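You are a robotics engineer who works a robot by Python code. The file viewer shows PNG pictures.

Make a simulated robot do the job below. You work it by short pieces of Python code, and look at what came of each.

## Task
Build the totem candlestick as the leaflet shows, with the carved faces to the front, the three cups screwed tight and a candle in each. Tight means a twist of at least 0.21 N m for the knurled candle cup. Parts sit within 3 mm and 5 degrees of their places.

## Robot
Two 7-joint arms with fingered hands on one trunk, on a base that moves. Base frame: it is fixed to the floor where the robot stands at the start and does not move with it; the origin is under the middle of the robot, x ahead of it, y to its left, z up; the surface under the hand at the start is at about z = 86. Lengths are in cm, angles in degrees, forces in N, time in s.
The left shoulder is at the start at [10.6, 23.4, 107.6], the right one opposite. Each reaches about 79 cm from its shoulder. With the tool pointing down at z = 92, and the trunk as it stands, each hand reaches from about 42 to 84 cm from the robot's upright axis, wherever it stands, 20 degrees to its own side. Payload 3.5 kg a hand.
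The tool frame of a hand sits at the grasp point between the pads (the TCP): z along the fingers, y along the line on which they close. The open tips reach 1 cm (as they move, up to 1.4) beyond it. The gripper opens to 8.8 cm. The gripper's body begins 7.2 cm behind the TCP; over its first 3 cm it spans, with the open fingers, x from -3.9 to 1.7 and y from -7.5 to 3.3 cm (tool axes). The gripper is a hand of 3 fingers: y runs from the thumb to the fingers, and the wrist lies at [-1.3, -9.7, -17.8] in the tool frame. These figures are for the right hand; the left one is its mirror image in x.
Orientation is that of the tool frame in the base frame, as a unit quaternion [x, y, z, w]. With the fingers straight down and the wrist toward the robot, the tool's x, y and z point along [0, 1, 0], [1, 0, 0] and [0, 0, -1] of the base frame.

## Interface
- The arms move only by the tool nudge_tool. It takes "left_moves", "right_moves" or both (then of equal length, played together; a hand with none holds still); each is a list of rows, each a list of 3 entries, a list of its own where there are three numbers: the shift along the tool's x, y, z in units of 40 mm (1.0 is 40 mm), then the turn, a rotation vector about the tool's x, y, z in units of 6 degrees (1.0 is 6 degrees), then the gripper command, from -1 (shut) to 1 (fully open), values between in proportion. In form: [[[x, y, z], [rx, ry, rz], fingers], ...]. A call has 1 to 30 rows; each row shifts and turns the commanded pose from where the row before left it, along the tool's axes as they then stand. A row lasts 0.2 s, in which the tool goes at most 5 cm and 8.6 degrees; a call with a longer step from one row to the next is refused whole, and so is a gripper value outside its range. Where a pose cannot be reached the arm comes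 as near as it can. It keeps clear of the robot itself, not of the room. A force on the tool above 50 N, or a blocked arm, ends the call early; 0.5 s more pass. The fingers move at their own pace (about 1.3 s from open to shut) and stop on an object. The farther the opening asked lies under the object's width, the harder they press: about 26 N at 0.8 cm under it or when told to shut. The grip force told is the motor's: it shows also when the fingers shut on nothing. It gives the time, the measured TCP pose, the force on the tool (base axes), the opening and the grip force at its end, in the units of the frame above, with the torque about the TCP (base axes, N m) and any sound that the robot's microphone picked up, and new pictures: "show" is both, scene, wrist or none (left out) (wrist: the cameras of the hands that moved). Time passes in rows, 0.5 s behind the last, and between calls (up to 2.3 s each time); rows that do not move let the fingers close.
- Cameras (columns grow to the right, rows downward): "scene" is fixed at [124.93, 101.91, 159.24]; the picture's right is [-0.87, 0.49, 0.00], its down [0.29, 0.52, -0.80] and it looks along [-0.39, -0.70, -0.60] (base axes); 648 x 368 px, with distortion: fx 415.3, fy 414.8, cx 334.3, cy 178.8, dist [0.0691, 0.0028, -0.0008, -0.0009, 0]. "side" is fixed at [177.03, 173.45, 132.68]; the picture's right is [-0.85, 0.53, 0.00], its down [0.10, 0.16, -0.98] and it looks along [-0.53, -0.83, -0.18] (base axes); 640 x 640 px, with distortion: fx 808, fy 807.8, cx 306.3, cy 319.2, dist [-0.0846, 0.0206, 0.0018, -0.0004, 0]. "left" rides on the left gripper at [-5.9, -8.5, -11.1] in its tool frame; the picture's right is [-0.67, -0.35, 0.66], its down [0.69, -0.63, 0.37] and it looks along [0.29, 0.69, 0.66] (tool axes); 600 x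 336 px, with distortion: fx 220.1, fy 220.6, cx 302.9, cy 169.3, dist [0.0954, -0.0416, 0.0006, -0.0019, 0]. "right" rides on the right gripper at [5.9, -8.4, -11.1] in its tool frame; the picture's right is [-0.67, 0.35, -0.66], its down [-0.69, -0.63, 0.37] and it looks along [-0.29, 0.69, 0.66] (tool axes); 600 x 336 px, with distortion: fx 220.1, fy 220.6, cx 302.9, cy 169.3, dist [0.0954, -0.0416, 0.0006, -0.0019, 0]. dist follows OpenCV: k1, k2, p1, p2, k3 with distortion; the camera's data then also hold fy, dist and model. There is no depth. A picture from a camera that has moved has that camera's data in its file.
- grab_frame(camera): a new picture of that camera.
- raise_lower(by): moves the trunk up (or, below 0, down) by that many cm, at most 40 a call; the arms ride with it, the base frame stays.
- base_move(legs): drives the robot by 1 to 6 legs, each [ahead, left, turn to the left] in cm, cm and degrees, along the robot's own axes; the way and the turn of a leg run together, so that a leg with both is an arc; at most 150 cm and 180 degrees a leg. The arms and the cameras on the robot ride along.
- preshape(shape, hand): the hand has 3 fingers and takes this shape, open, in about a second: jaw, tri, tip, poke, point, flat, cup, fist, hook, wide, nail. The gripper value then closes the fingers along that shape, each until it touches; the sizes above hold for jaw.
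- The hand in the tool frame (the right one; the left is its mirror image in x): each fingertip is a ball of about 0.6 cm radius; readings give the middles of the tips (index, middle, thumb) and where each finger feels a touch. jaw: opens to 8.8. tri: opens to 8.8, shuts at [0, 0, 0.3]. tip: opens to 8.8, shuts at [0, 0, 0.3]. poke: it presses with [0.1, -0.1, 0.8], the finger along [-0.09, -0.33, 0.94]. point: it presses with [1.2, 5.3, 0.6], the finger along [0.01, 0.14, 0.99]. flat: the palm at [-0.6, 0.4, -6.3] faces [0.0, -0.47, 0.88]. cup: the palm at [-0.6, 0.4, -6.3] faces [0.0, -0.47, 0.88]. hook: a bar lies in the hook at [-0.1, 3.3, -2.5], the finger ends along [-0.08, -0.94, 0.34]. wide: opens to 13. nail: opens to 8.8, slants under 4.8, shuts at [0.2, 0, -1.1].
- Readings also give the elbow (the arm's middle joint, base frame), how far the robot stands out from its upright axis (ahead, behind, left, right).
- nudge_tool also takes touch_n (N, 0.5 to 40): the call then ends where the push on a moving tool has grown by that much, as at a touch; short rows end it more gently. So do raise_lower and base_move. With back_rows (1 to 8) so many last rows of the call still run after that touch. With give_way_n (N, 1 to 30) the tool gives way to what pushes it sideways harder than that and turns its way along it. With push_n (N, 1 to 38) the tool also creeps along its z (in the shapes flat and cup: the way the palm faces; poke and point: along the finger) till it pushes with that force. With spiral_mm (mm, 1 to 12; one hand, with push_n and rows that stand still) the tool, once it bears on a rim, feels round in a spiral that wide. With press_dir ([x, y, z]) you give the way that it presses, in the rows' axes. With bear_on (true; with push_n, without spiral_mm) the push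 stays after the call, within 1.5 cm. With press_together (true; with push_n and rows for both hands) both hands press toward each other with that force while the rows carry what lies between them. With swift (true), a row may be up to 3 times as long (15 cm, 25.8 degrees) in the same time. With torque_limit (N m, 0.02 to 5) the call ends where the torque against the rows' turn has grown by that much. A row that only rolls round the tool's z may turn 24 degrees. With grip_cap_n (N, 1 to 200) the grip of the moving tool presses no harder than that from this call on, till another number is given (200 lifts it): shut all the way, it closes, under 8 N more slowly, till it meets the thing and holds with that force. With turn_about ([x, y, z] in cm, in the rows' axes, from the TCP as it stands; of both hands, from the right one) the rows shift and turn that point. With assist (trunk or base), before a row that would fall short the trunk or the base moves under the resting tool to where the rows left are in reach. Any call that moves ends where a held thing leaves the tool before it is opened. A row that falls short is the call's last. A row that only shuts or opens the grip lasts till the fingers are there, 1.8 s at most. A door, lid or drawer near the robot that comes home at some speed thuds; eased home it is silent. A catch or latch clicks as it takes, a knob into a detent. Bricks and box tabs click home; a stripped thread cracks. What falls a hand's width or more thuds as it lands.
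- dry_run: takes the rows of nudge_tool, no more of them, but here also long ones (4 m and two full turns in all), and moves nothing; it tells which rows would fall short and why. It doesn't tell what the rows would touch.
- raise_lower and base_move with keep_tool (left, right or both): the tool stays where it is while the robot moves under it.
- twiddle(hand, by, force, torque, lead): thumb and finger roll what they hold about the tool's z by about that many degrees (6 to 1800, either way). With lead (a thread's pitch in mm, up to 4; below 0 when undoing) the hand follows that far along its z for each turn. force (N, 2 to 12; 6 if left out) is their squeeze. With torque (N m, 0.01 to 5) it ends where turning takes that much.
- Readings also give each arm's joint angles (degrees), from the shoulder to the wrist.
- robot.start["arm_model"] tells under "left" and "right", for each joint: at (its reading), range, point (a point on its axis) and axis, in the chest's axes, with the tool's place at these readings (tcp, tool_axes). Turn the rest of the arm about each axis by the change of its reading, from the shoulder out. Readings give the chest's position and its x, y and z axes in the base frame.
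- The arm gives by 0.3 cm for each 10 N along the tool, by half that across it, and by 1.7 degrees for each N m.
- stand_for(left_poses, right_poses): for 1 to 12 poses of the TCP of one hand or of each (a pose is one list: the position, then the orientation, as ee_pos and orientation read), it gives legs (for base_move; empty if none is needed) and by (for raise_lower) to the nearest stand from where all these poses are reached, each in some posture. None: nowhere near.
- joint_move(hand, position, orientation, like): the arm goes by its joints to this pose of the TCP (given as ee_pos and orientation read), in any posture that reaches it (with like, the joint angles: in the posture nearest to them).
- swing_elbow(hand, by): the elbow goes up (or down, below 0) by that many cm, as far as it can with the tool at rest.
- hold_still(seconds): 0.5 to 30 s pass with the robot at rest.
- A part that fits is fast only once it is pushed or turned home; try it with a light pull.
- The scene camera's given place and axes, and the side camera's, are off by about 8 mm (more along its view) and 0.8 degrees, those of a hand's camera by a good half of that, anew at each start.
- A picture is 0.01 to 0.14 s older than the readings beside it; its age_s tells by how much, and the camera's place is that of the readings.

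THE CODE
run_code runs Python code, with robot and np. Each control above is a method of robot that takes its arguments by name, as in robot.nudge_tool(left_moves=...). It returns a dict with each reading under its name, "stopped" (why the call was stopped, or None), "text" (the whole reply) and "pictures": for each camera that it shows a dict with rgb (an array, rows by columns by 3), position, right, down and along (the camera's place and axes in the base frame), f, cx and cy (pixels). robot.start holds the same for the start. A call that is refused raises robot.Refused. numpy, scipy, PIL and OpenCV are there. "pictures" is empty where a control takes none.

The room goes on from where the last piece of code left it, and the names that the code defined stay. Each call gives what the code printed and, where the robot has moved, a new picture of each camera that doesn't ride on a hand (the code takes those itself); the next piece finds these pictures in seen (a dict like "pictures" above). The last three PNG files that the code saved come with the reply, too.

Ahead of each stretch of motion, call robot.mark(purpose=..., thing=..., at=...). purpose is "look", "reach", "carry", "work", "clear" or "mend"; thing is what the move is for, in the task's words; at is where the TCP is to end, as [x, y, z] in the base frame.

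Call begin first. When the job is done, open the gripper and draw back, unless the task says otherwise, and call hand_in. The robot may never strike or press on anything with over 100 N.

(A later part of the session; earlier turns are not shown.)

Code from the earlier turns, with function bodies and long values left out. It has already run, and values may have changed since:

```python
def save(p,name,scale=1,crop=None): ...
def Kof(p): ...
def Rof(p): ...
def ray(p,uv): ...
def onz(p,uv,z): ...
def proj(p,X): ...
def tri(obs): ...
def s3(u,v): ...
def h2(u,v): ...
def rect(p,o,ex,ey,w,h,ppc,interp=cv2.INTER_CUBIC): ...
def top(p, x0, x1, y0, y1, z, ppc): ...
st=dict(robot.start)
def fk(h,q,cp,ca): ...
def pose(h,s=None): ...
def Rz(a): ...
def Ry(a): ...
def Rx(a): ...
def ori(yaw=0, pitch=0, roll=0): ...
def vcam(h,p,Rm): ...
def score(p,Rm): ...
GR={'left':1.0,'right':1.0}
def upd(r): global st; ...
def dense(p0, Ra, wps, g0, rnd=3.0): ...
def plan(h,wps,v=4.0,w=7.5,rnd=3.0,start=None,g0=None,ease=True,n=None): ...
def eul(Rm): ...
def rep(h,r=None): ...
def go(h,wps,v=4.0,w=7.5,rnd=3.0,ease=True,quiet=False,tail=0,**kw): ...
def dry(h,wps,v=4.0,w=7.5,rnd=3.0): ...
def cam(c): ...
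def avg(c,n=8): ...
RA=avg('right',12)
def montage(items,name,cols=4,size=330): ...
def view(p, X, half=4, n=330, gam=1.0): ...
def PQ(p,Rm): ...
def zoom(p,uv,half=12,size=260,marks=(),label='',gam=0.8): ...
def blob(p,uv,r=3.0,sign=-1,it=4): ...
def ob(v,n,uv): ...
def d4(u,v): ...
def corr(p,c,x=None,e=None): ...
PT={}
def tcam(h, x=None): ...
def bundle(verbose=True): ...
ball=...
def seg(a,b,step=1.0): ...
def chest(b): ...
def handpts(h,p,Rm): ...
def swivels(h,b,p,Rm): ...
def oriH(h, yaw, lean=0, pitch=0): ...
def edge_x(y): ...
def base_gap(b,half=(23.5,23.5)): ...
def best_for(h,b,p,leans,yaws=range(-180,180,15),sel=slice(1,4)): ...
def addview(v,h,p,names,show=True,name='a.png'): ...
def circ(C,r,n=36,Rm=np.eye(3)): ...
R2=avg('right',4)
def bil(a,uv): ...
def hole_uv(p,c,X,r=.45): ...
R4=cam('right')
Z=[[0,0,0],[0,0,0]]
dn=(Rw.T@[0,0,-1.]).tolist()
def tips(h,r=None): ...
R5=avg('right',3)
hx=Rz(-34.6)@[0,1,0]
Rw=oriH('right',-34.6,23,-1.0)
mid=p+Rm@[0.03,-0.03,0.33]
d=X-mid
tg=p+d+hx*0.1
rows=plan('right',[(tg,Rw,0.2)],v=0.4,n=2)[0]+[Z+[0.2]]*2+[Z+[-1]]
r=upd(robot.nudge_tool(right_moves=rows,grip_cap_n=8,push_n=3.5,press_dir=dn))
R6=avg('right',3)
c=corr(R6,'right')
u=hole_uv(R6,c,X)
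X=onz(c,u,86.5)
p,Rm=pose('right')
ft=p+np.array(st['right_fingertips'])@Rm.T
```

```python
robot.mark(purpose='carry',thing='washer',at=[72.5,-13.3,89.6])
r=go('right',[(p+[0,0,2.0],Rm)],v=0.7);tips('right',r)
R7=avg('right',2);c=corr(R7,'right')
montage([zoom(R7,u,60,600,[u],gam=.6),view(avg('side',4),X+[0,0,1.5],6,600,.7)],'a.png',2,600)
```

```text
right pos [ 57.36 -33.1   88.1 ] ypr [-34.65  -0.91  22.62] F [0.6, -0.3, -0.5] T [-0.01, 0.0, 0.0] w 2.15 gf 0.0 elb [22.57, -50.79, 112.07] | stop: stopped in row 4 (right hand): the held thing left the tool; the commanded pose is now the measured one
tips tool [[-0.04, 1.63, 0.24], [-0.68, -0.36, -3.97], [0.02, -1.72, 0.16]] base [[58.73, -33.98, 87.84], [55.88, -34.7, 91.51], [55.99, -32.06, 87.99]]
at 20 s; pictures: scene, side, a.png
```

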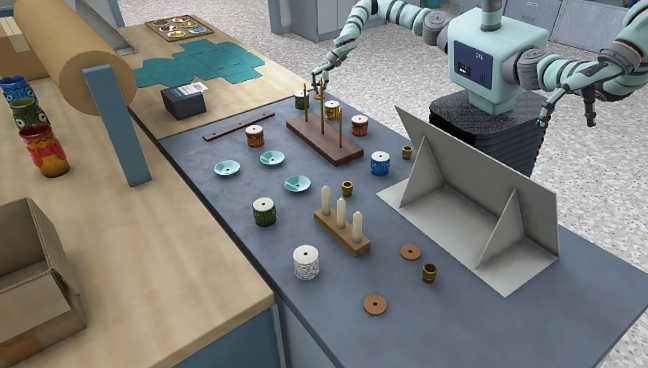

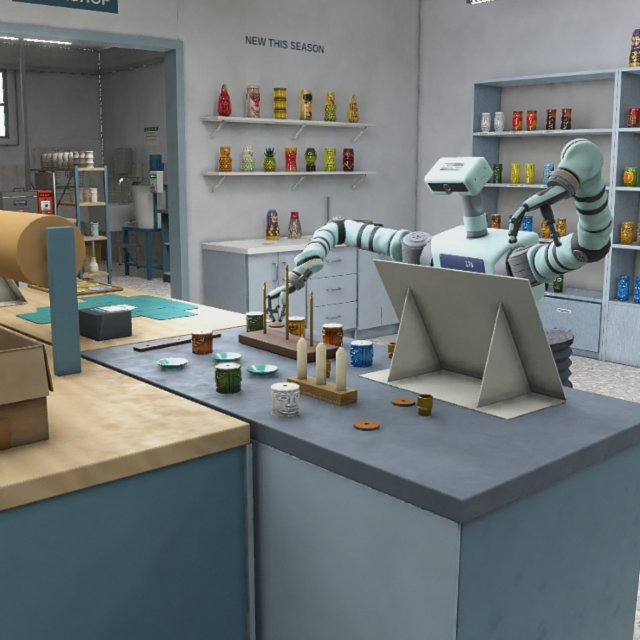

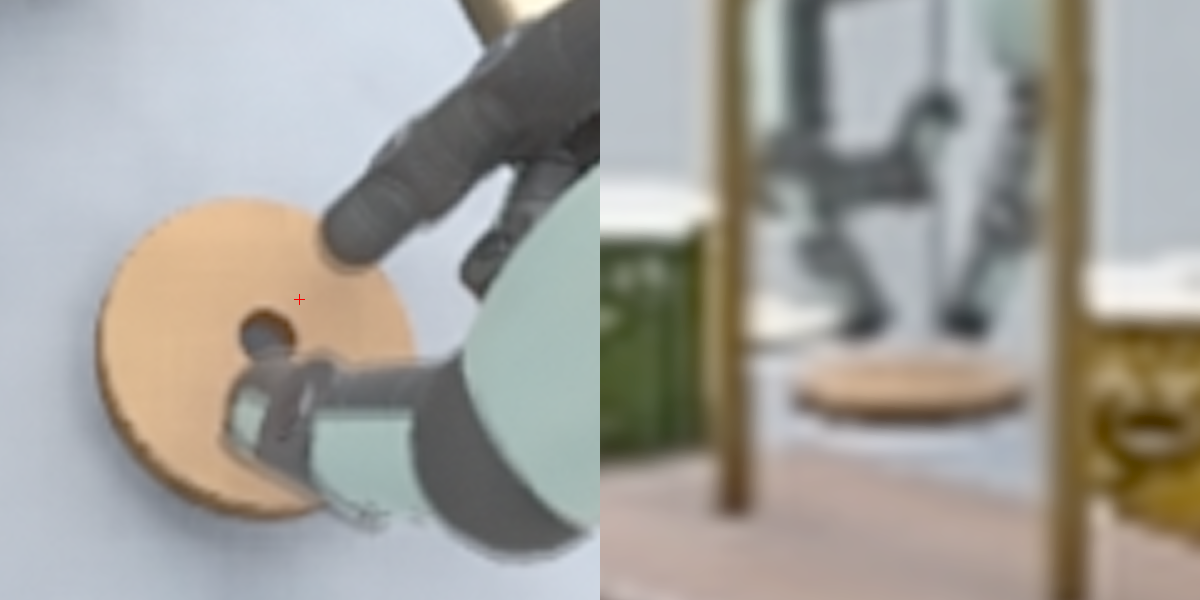

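```python
robot.mark(purpose='mend',thing='washer',at=[57.4,-33.1,86.5])
r=upd(robot.preshape(shape='nail',hand='right'));GR['right']=1;tips('right',r)
R4=cam('right');c=corr(R4,'right');u=hole_uv(R4,c,X);X=onz(c,u,86.5);print(X)
Rw=oriH('right',-34.6,22,0.0)
tg=np.array([*X[:2],0])-Rw@[0,0,0.2];tg[2]=87.4
GR['right']=0.25
rows=plan('right',[(tg,Rw,0.25)],v=0.4,n=3)[0]+[Z+[0.25]]*2
r=upd(robot.nudge_tool(right_moves=rows));rep('right',r);tips('right',r)
R5=avg('right',3);c=corr(R5,'right');p,Rm=pose('right');ft=p+np.array(st['right_fingertips'])@Rm.T
montage([zoom(R5,proj(c,X)[0],60,600,[proj(c,circ(X,2.4)),ball(c,ft[0],.45),ball(c,ft[2],.45)],gam=.6),view(avg('side',6),X+[0,0,1.5],6,600,.7)],'a.png',2,600)
```

```text
tips tool [[-0.07, 4.46, 0.33], [-0.68, -0.36, -3.97], [0.02, -4.77, 0.18]] base [[61.05, -35.58, 87.71], [55.87, -34.7, 91.52], [53.47, -30.31, 88.03]]
[ 57.58 -32.92  86.5 ]
right pos [ 57.61 -32.78  87.51] ypr [-34.49   0.1   22.24] F [-1.1, 0.2, -0.4] T [0.02, -0.03, 0.02] w 5.53 gf 0.0 elb [22.89, -50.47, 112.05] | stop: None
tips tool [[-0.01, 3.41, -0.61], [-0.68, -0.36, -3.97], [-0.01, -3.37, -0.85]] base [[60.28, -34.91, 88.08], [56.1, -34.33, 90.93], [54.64, -31.14, 88.29]]
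at 23 s; pictures: scene, side, a.png
```

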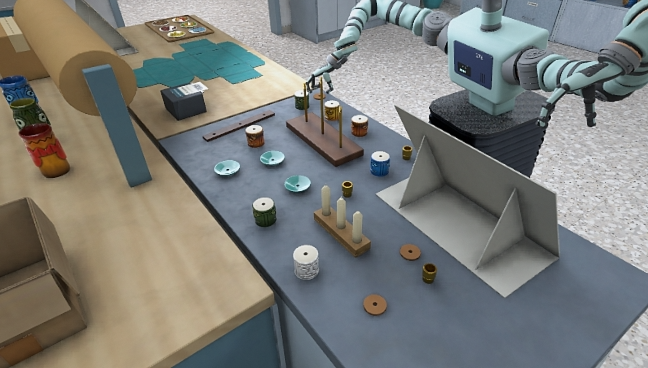

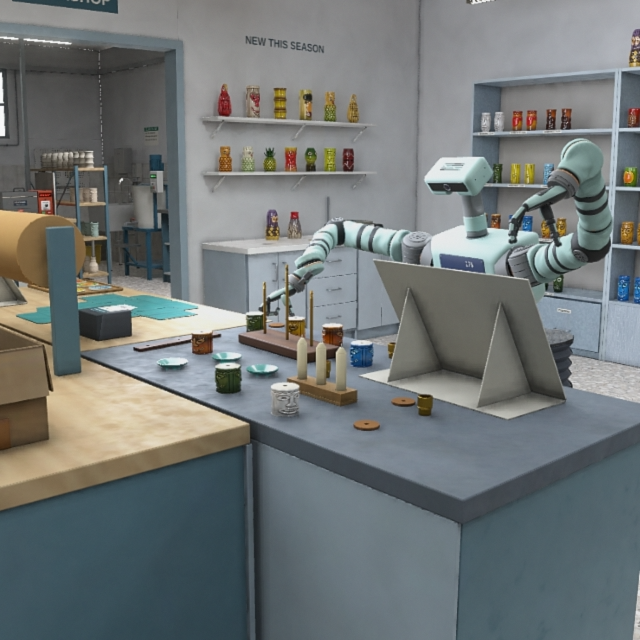

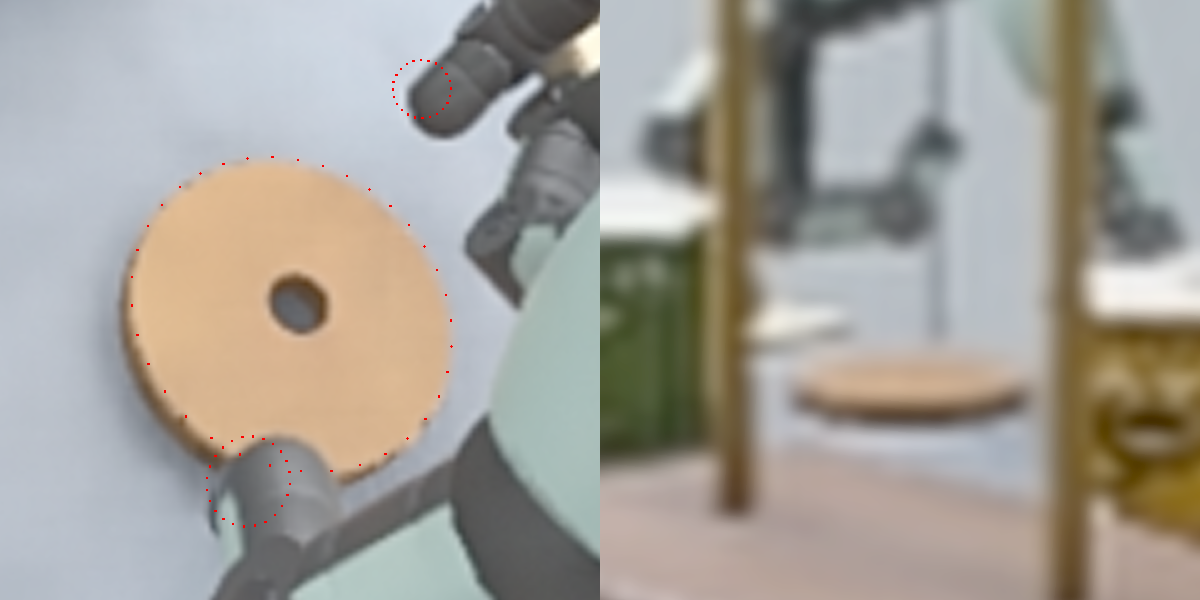

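```python
u=hole_uv(R5,c,X);X=onz(c,u,86.5)
Rw=oriH('right',-34.6,22,0.5)
tg=np.array([*X[:2],86.9])-Rw@[0,0.02,-0.73]+hx*0.2
r=go('right',[(tg+[0,0,0.4],Rw),(tg,Rw)],v=0.4,rnd=0);print(tg)
dn=(Rw.T@[0,0,-1.]).tolist()
r=upd(robot.nudge_tool(right_moves=[Z+[0.25]]*5,push_n=3,press_dir=dn));rep('right',r);tips('right',r)
R5=avg('right',3);c=corr(R5,'right');p,Rm=pose('right');ft=p+np.array(st['right_fingertips'])@Rm.T
montage([zoom(R5,proj(c,X)[0],60,600,[proj(c,circ(X,2.4)),ball(c,ft[0],.45),ball(c,ft[2],.45)],gam=.6),view(avg('side',6),X+[0,0,1.5],6,600,.7)],'a.png',2,600)
```

```text
right pos [ 57.81 -32.56  86.24] ypr [-34.6    0.43  21.66] F [0.4, -0.5, 2.6] T [0.03, 0.05, 0.0] w 5.53 gf 0.0 elb [23.57, -50.45, 111.37] | stop: None
[ 57.79 -32.5   86.22]
right pos [ 57.72 -32.63  86.09] ypr [-34.47   0.25  21.75] F [-0.3, 0.6, 3.1] T [0.03, 0.11, -0.01] w 5.51 gf 0.0 elb [23.55, -50.59, 111.21] | stop: None
tips tool [[-0.01, 3.41, -0.61], [-0.68, -0.36, -3.97], [-0.03, -3.39, -0.82]] base [[60.4, -34.75, 86.67], [56.22, -34.15, 89.52], [54.73, -30.98, 86.83]]
touch tool [None, None, [-0.37, -3.18, 0.03]] base [None, None, [54.91, -31.1, 85.91]]
at 25 s; pictures: scene, side, a.png
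```

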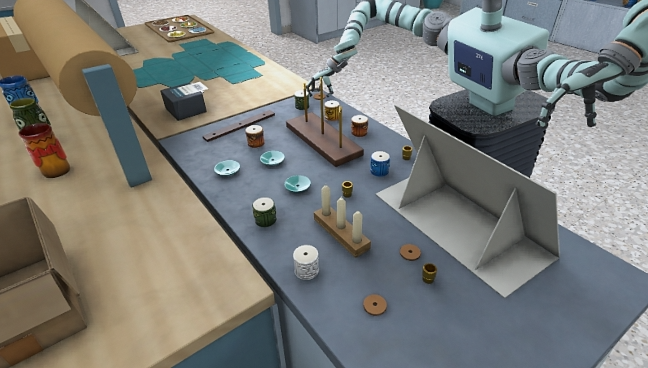

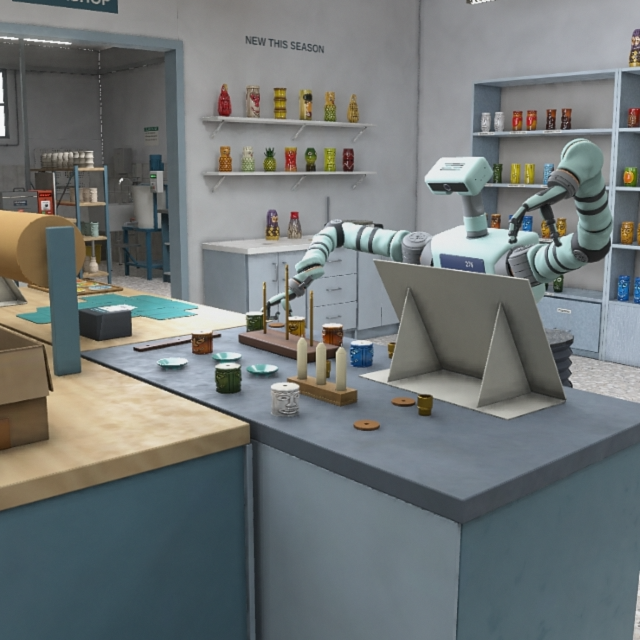

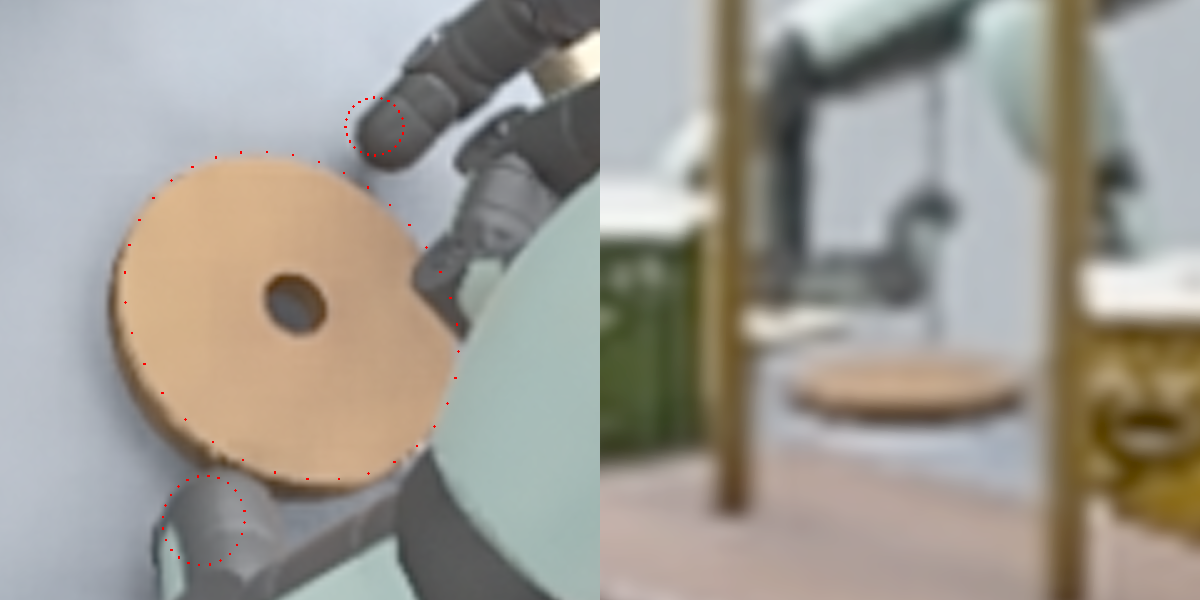

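```python
Rw=oriH('right',-34.5,21.7,-1.5)
tg=p+[0,0,-0.1]
rows=plan('right',[(tg,Rw,0.08)],v=0.4,n=2)[0]+[Z+[0.08]]*5
r=upd(robot.nudge_tool(right_moves=rows,push_n=3,press_dir=dn));rep('right',r);tips('right',r)
r=upd(robot.nudge_tool(right_moves=[Z+[-1]],grip_cap_n=5,push_n=3,press_dir=dn));GR['right']=-1;rep('right',r);tips('right',r)
R6=avg('right',3);c=corr(R6,'right');u=hole_uv(R6,c,X);X=onz(c,u,86.45);p,Rm=pose('right');print('washer in tool',Rm.T@(X-p))
ft=p+np.array(st['right_fingertips'])@Rm.T
montage([zoom(R6,u,60,600,[proj(c,circ(X,2.4)),ball(c,ft[0],.45),ball(c,ft[2],.45)],gam=.6),view(avg('side',6),X+[0,0,1.5],6,600,.7)],'a.png',2,600)
```

```text
right pos [ 57.73 -32.53  85.96] ypr [-34.44  -1.25  21.88] F [0.5, -0.2, 1.6] T [-0.01, -0.01, 0.01] w 5.07 gf 4.8 elb [23.51, -50.49, 111.06] | stop: None
tips tool [[-0.06, 2.79, -0.83], [-0.78, -0.31, -4.6], [-0.01, -2.85, -0.83]] base [[59.84, -34.42, 86.65], [56.17, -34.41, 89.94], [55.21, -31.19, 86.79]]
touch tool [[-0.02, 2.43, -0.49], None, [0.03, -2.39, -0.59]] base [[59.63, -34.08, 86.35], None, [55.66, -31.34, 86.57]]
right pos [ 57.73 -32.5   85.92] ypr [-34.44  -1.25  21.88] F [0.8, 0.1, 1.6] T [-0.02, -0.02, 0.0] w 4.99 gf 4.9 elb [23.51, -50.49, 111.06] | stop: None
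tips tool [[0.04, 2.75, -0.92], [-0.69, -0.33, -4.69], [-0.01, -2.85, -0.83]] base [[59.84, -34.32, 86.73], [56.18, -34.33, 90.02], [55.21, -31.16, 86.75]]
touch tool [[-0.13, 2.33, -0.59], None, [0.05, -2.37, -0.71]] base [[59.47, -34.1, 86.37], None, [55.66, -31.35, 86.65]]
washer in tool [-0.28  0.13 -0.69]
at 28 s; pictures: scene, side, a.png
```

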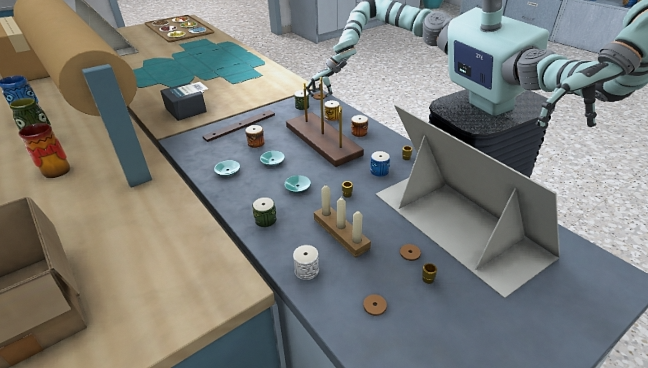

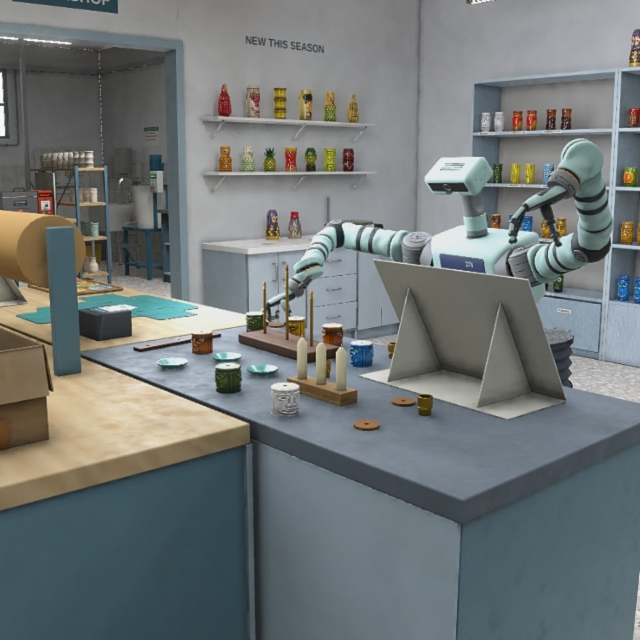

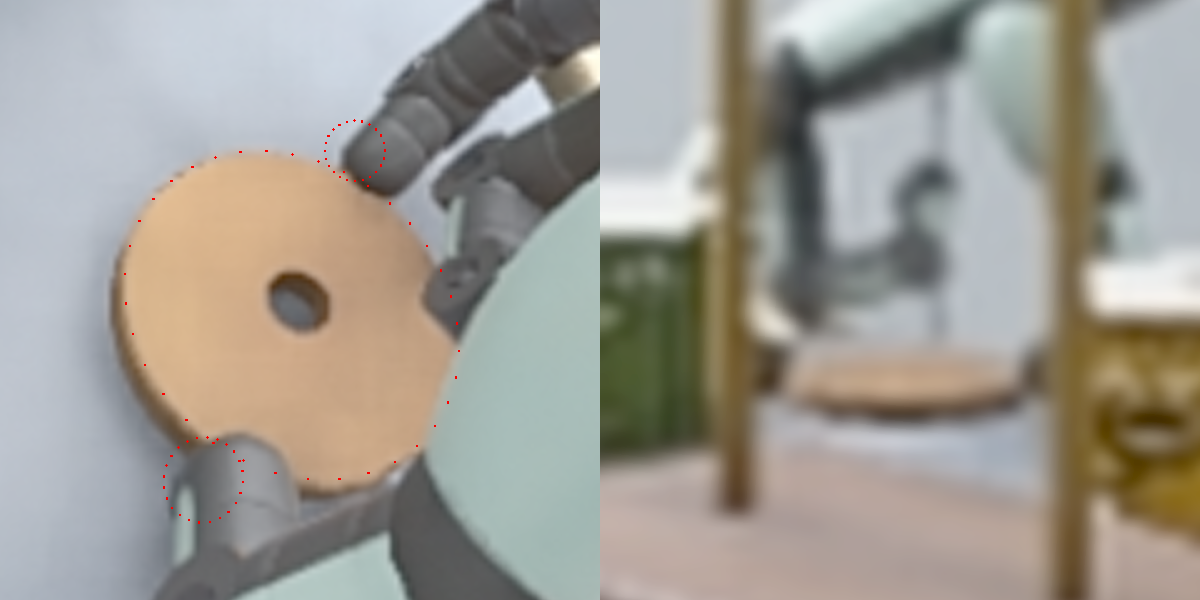

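```python
robot.mark(purpose='carry',thing='washer',at=[72.5,-13.3,89.0])
r=go('right',[(p+[0,0,2.4],Rm)],v=0.8);tips('right',r)
R7=avg('right',2);c=corr(R7,'right')
montage([zoom(R7,u,60,600,[u],gam=.6),view(avg('side',4),X+[0,0,1.5],6,600,.7)],'a.png',2,600)
```

```text
right pos [ 57.9  -32.46  88.02] ypr [-34.44  -1.25  21.88] F [0.3, 0.3, -0.2] T [0.0, 0.02, -0.01] w 2.8 gf 0.0 elb [23.11, -50.5, 111.83] | stop: stopped in row 5 (right hand): the held thing left the tool; the commanded pose is now the measured one
tips tool [[0.22, 1.81, -1.04], [-0.67, -0.3, -3.99], [0.06, -2.14, -1.15]] base [[59.31, -33.65, 89.03], [56.52, -34.07, 91.48], [55.94, -31.57, 89.16]]
at 30 s; pictures: scene, side, a.png
```

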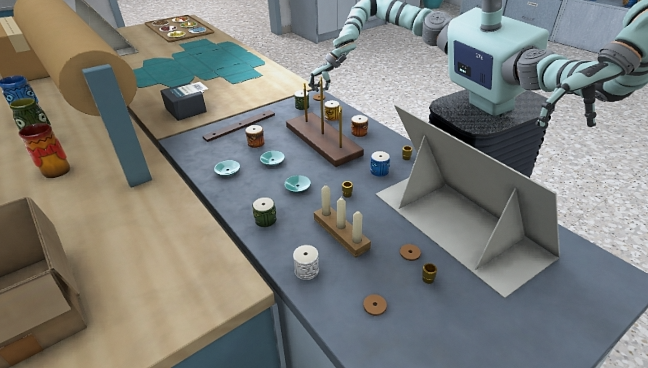

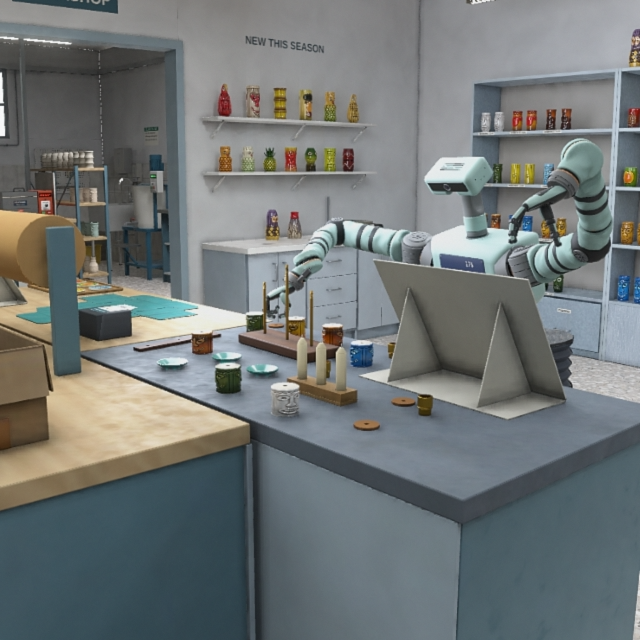

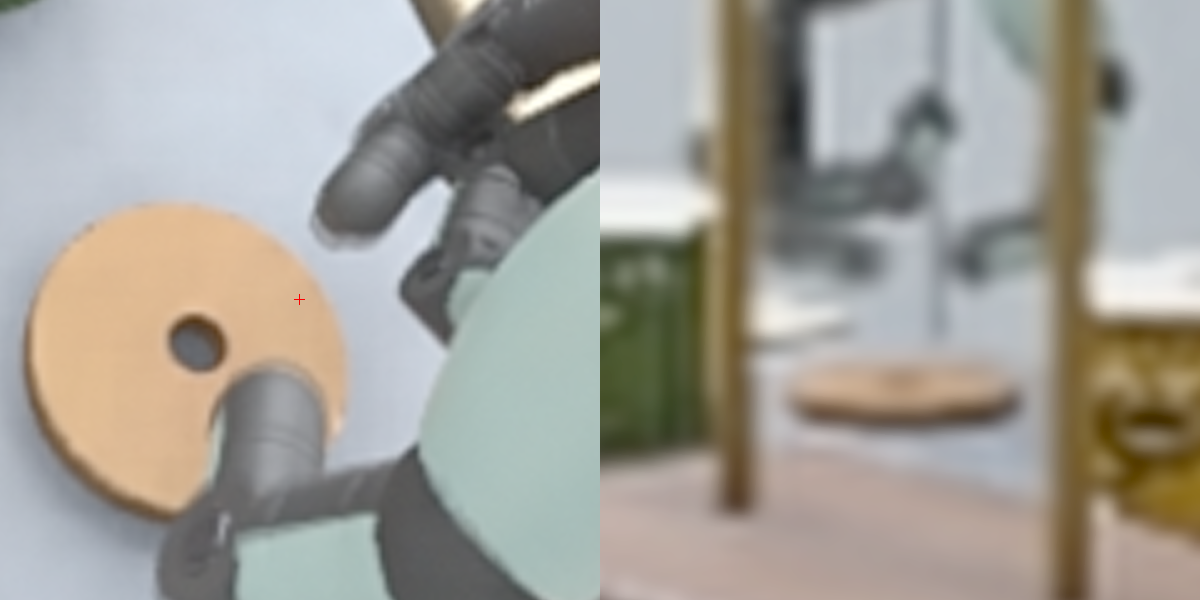

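```python
R8=avg('right',6);c=corr(R8,'right');u=hole_uv(R8,c,X);X=onz(c,u,86.45);print(X)
c6=corr(R6,'right');X6=onz(c6,hole_uv(R6,c6,X),86.45);print(X6)
c2=corr(R2,'right');X2=onz(c2,hole_uv(R2,c2,PT['w1']),86.45)
ims=[]
for P_,c_,X_ in [(R5,corr(R5,'right'),None),(R2,c2,X2)]:
    if X_ is None: X_=onz(c_,hole_uv(P_,c_,X),86.45)
    ims.append(zoom(P_,proj(c_,X_)[0],45,700,[proj(c_,circ(X_,2.4,48)),proj(c_,circ(X_-[0,0,.5],2.4,48)),proj(c_,circ(X_,.45,16)),proj(c_,circ(X_-[0,0,.5],.45,16))],gam=.7))
montage(ims,'a.png',2,700)
montage([zoom(R8,(305,205),55,700,gam=.5),zoom(RA,(265,290),35,700,gam=.5)],'b.png',2,700)
S2=avg('scene',10);D2=avg('side',10);p,Rm=pose('left')
montage([view(corr(S2,'scene'),p+[0,0,2],8,500,.7),view(corr(D2,'side'),p+[0,0,2],8,500,.7),view(corr(D2,'side'),pose('right')[0]+[0,0,2],8,500,.7)],'c.png',3,500)
```

```text
[ 57.84 -32.7   86.45]
[ 57.56 -33.01  86.45]
at 30 s; pictures: a.png, b.png, c.png
```

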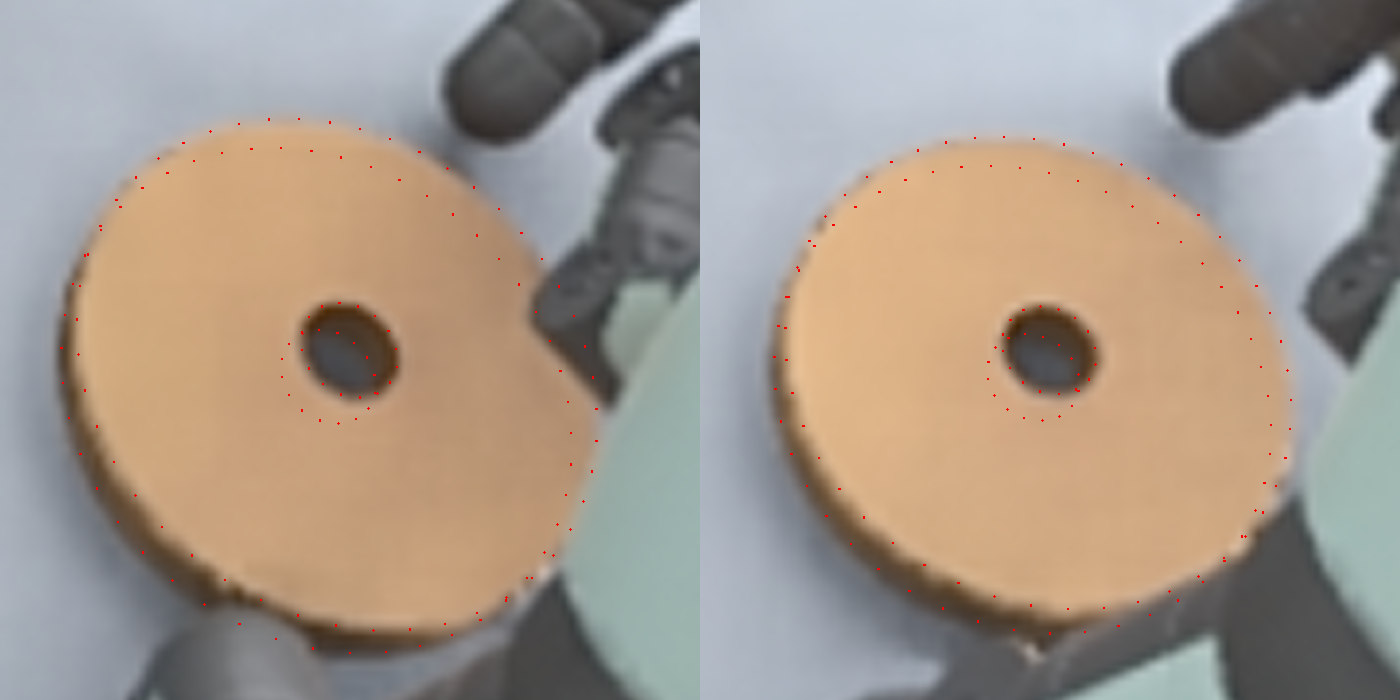

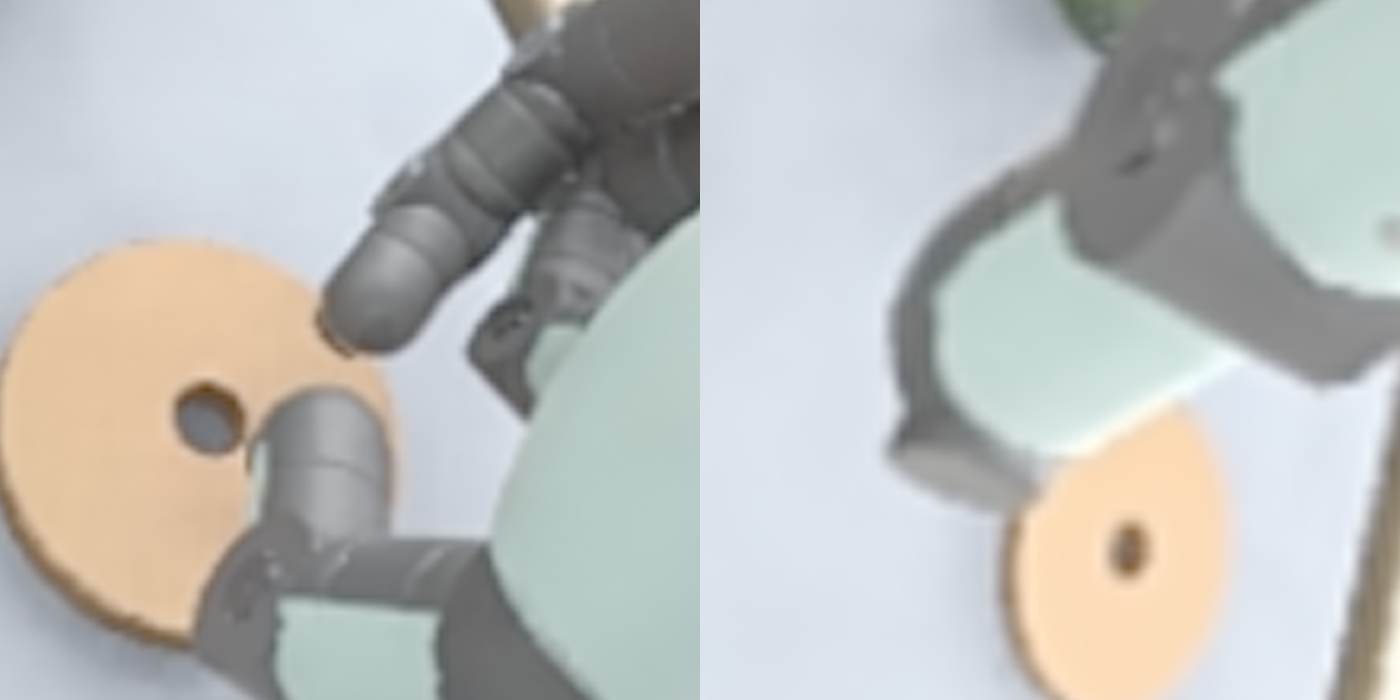

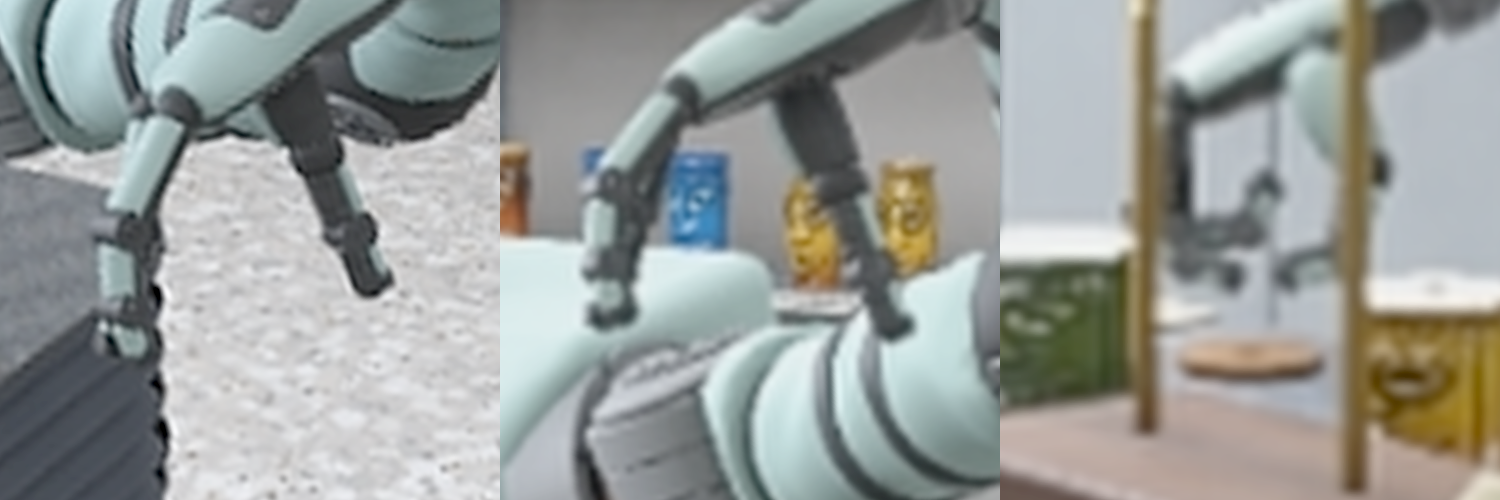

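```python
robot.mark(purpose='mend',thing='washer',at=[57.8,-32.6,85.9])
Rw=oriH('right',-34.6,0,-0.5)
tg=np.array([*X[:2],87.05])-Rw@[0,0.02,-0.73]+hx*0.15
GR['right']=0.27
r=go('right',[(tg+[0,0,1.0],Rw,0.27),(tg,Rw,0.27)],v=0.6,w=6,rnd=0.5);print(tg)
dn=[0,0,1]
r=upd(robot.nudge_tool(right_moves=[Z+[0.27]]*6,push_n=3));rep('right',r);tips('right',r)
def chk(P_,X,z=86.42,name='a.png'):
    c=corr(P_,'right');u=hole_uv(P_,c,X);X=onz(c,u,z);p,Rm=pose('right');print('washer',X,'in tool',Rm.T@(X-p))
    ft=p+np.array(st['right_fingertips'])@Rm.T
    montage([zoom(P_,u,60,600,[proj(c,circ(X,2.42)),ball(c,ft[0],.5),ball(c,ft[2],.5)],gam=.6),view(corr(avg('side',4),'side'),X+[0,0,1.5],6,600,.7)],name,2,600);return X
R5=avg('right',3);X=chk(R5,X)
```

```text
right pos [ 57.95 -32.58  86.21] ypr [-34.82  -0.46   0.11] F [-0.8, 0.0, -0.1] T [0.01, -0.03, 0.0] w 5.58 gf 0.0 elb [28.31, -47.1, 112.11] | stop: None
[ 57.9  -32.56  86.32]
right pos [ 57.93 -32.59  86.09] ypr [-34.82  -0.35   0.31] F [0.3, 0.4, 2.7] T [0.02, -0.03, 0.01] w 5.6 gf 0.1 elb [28.31, -47.1, 112.11] | stop: None
tips tool [[0.04, 3.44, -0.6], [-0.67, -0.3, -3.99], [-0.06, -3.5, -0.7]] base [[60.78, -34.53, 86.67], [57.31, -33.0, 90.08], [55.02, -30.65, 86.81]]
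touch tool [[0.34, 3.36, 0.02], None, [-0.43, -3.32, 0.13]] base [[60.88, -34.23, 86.05], None, [54.96, -31.05, 85.98]]
washer [ 58.07 -32.59  86.42] in tool [ 0.08  0.11 -0.33]
at 33 s; pictures: scene, side, a.png
```

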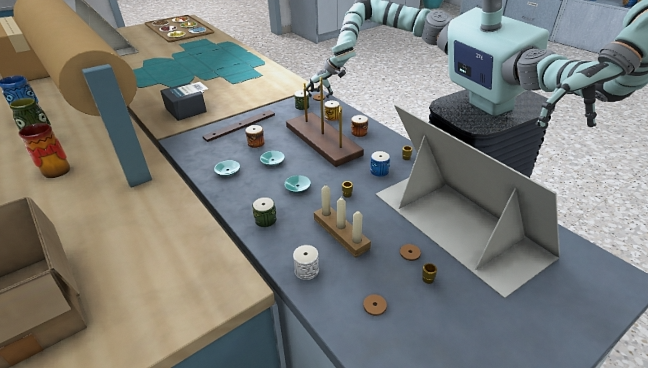

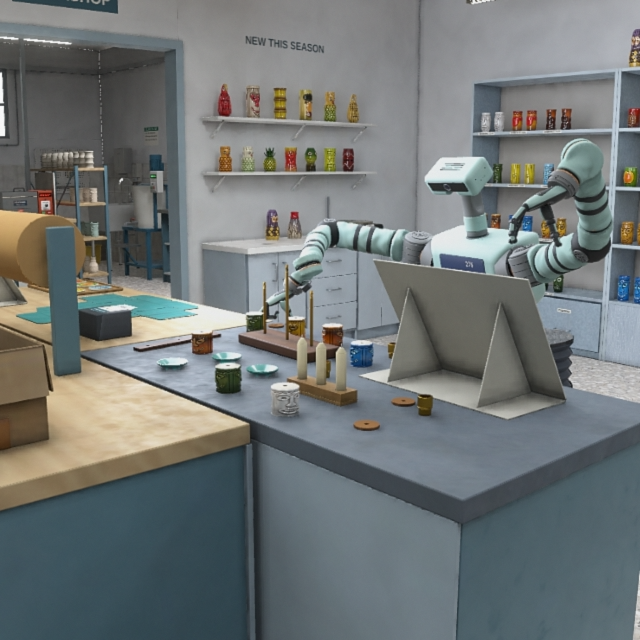

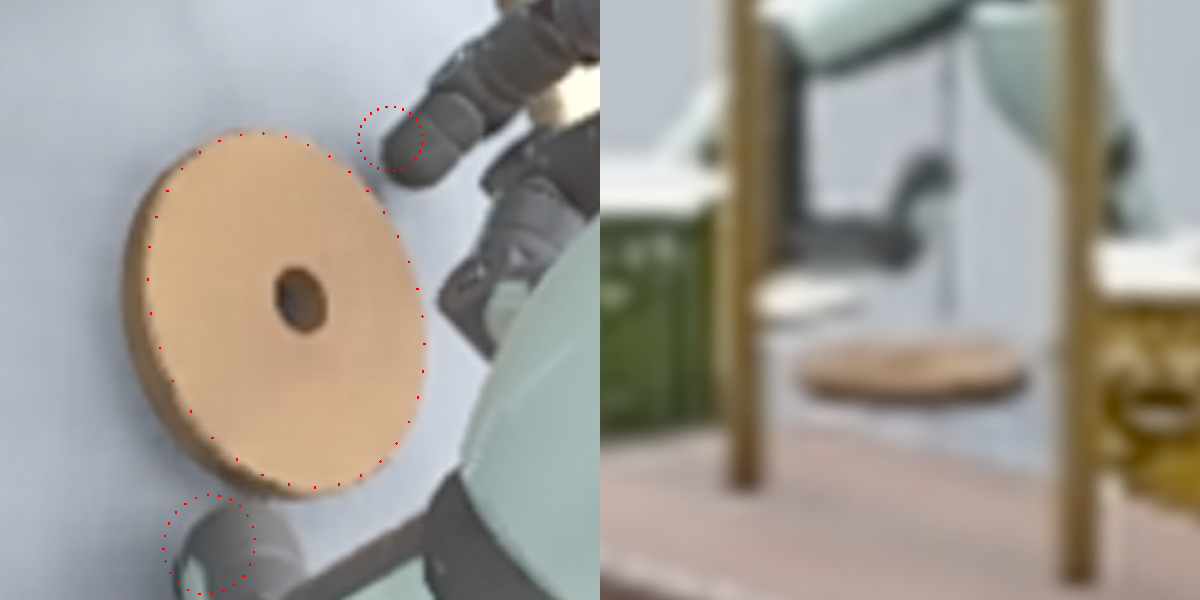

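```python
p,Rm=pose('right');hy=Rz(-34.6)@[1,0,0]
tg=p+hx*0.38+hy*0.08
rows=plan('right',[(tg,Rm,0.27)],v=0.4,n=2)[0]+[Z+[0.27]]
r=upd(robot.nudge_tool(right_moves=rows+[Z+[-1]],grip_cap_n=5,push_n=3));GR['right']=-1;rep('right',r);tips('right',r)
R6=avg('right',3);X=chk(R6,X)
```

```text
right pos [ 58.28 -32.39  86.  ] ypr [-34.72  -0.35   0.31] F [-0.5, 0.1, 2.0] T [-0.02, -0.02, 0.0] w 4.04 gf 5.3 elb [29.19, -46.99, 112.06] | stop: None
tips tool [[-0.06, 2.57, -1.13], [-0.62, -0.32, -4.64], [0.13, -2.71, -1.09]] base [[60.36, -33.91, 87.11], [57.67, -32.75, 90.64], [56.13, -30.75, 87.11]]
touch tool [[-0.02, 2.46, -0.55], None, [-0.04, -2.29, -0.51]] base [[60.29, -33.81, 86.53], None, [56.38, -31.12, 86.52]]
washer [ 58.17 -32.45  86.42] in tool [-0.11 -0.06 -0.42]
at 36 s; pictures: scene, side, a.png
```

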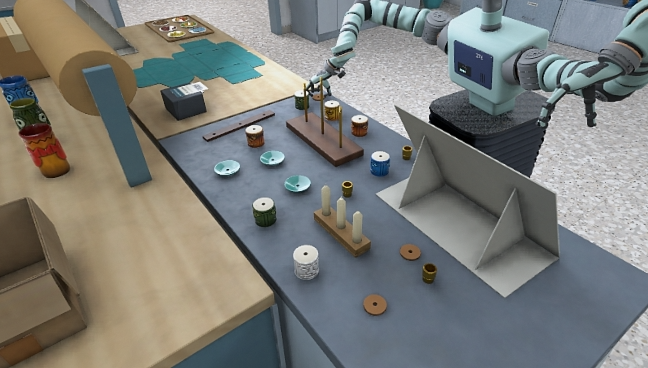

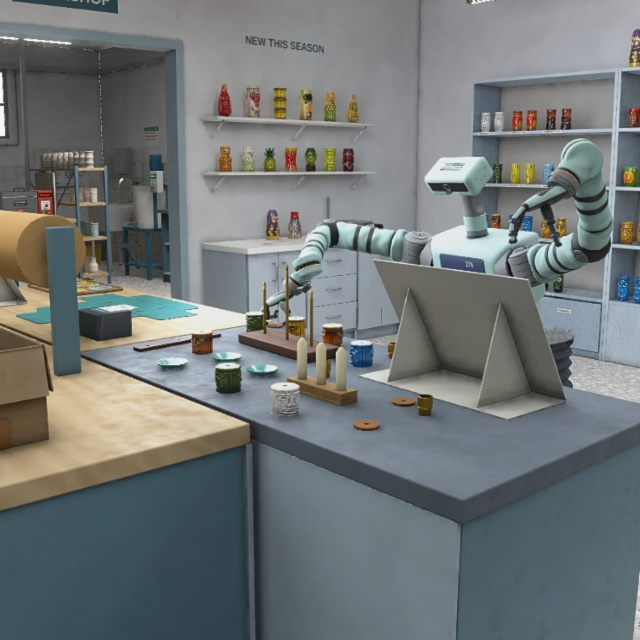

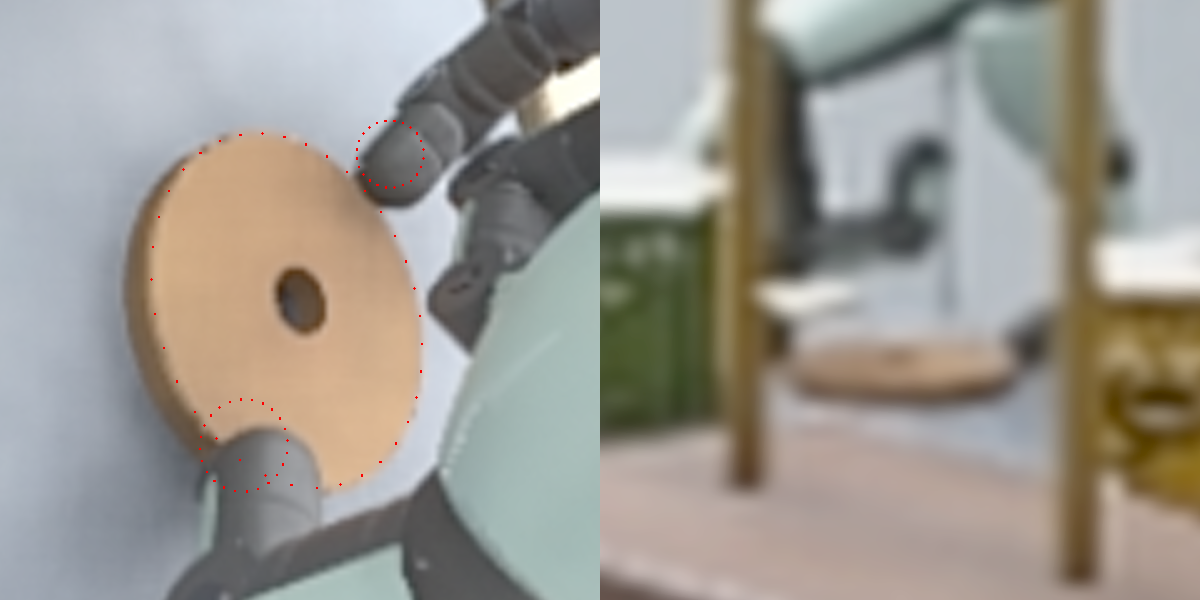

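```python
r=upd(robot.nudge_tool(right_moves=[Z+[-1]]*6,push_n=6));rep('right',r);tips('right',r)
R6=avg('right',3);X=chk(R6,X,86.48)
```

```text
right pos [ 58.26 -32.4   85.95] ypr [-34.82  -0.35   0.31] F [-1.1, -0.7, 5.6] T [0.0, 0.0, -0.03] w 4.05 gf 4.6 elb [28.95, -47.02, 111.81] | stop: None
tips tool [[-0.06, 2.57, -1.13], [-0.72, -0.21, -4.72], [-0.08, -2.68, -1.03]] base [[60.34, -33.93, 87.06], [57.69, -32.91, 90.67], [56.02, -30.94, 87.0]]
touch tool [[0.06, 2.44, -0.45], None, [0.13, -2.37, -0.64]] base [[60.3, -33.75, 86.39], None, [56.39, -30.95, 86.61]]
washer [ 58.13 -32.38  86.48] in tool [-0.05 -0.12 -0.53]
at 37 s; pictures: scene, side, a.png
```

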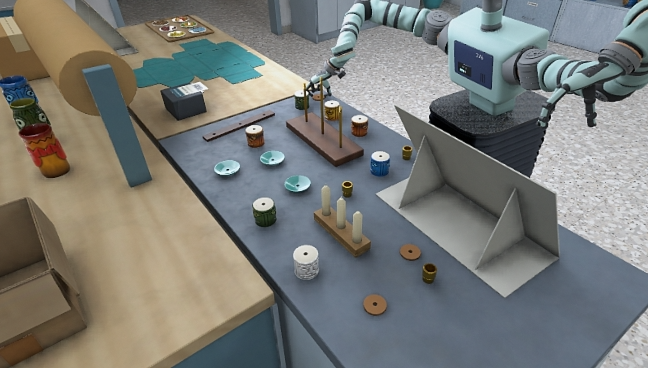

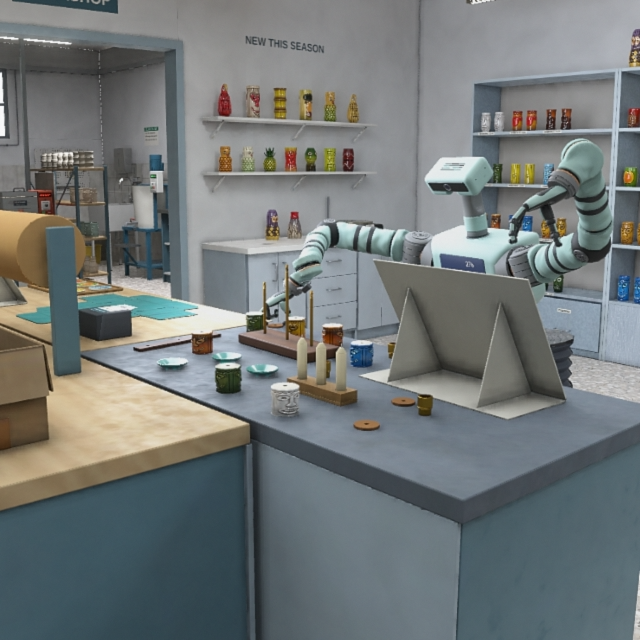

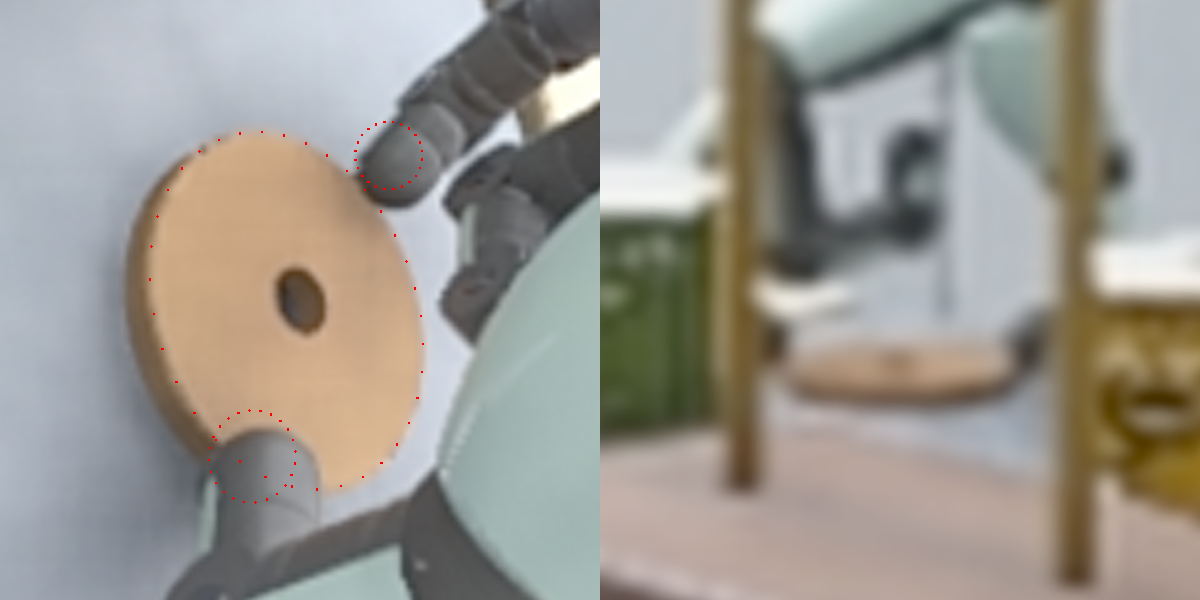

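```python
p,Rm=pose('right')
rows=[Z+[0.1]]*2+plan('right',[(p+hx*0.12+[0,0,-0.1],Rm,0.1)],v=0.4,g0=0.1)[0]+[Z+[0.1]]*5
r=upd(robot.nudge_tool(right_moves=rows,push_n=3));rep('right',r);tips('right',r)
r=upd(robot.nudge_tool(right_moves=[Z+[-1]],grip_cap_n=4));GR['right']=-1;rep('right',r);tips('right',r)
R6=avg('right',3);X=chk(R6,X,86.48)
```

```text
right pos [ 58.22 -32.25  85.62] ypr [-34.72  -0.35   0.31] F [-1.1, -1.2, 2.9] T [0.0, -0.02, 0.03] w 4.84 gf 0.0 elb [29.25, -46.56, 112.07] | stop: None
tips tool [[0.02, 2.98, -0.97], [-0.71, -0.24, -4.0], [0.02, -3.08, -1.11]] base [[60.68, -33.94, 86.57], [57.63, -32.73, 89.62], [55.7, -30.49, 86.75]]
touch tool [[0.24, 2.79, -0.41], None, [-0.17, -2.88, -0.26]] base [[60.65, -33.64, 86.01], None, [55.76, -30.75, 85.9]]
right pos [ 58.26 -32.26  85.57] ypr [-34.82  -0.25   0.26] F [0.2, 0.0, 2.4] T [0.01, 0.0, 0.02] w 4.37 gf 4.0 elb [29.25, -46.56, 112.07] | stop: None
tips tool [[-0.01, 2.83, -1.13], [-0.71, -0.24, -4.0], [-0.03, -2.85, -1.07]] base [[60.58, -33.89, 86.69], [57.66, -32.73, 89.57], [55.9, -30.66, 86.65]]
touch tool [[0.09, 2.44, -0.81], None, [0.11, -2.29, -0.96]] base [[60.32, -33.58, 86.37], None, [56.44, -30.87, 86.54]]
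washer [ 58.34 -32.43  86.48] in tool [-0.09  0.16 -0.91]
at 40 s; pictures: scene, side, a.png
```

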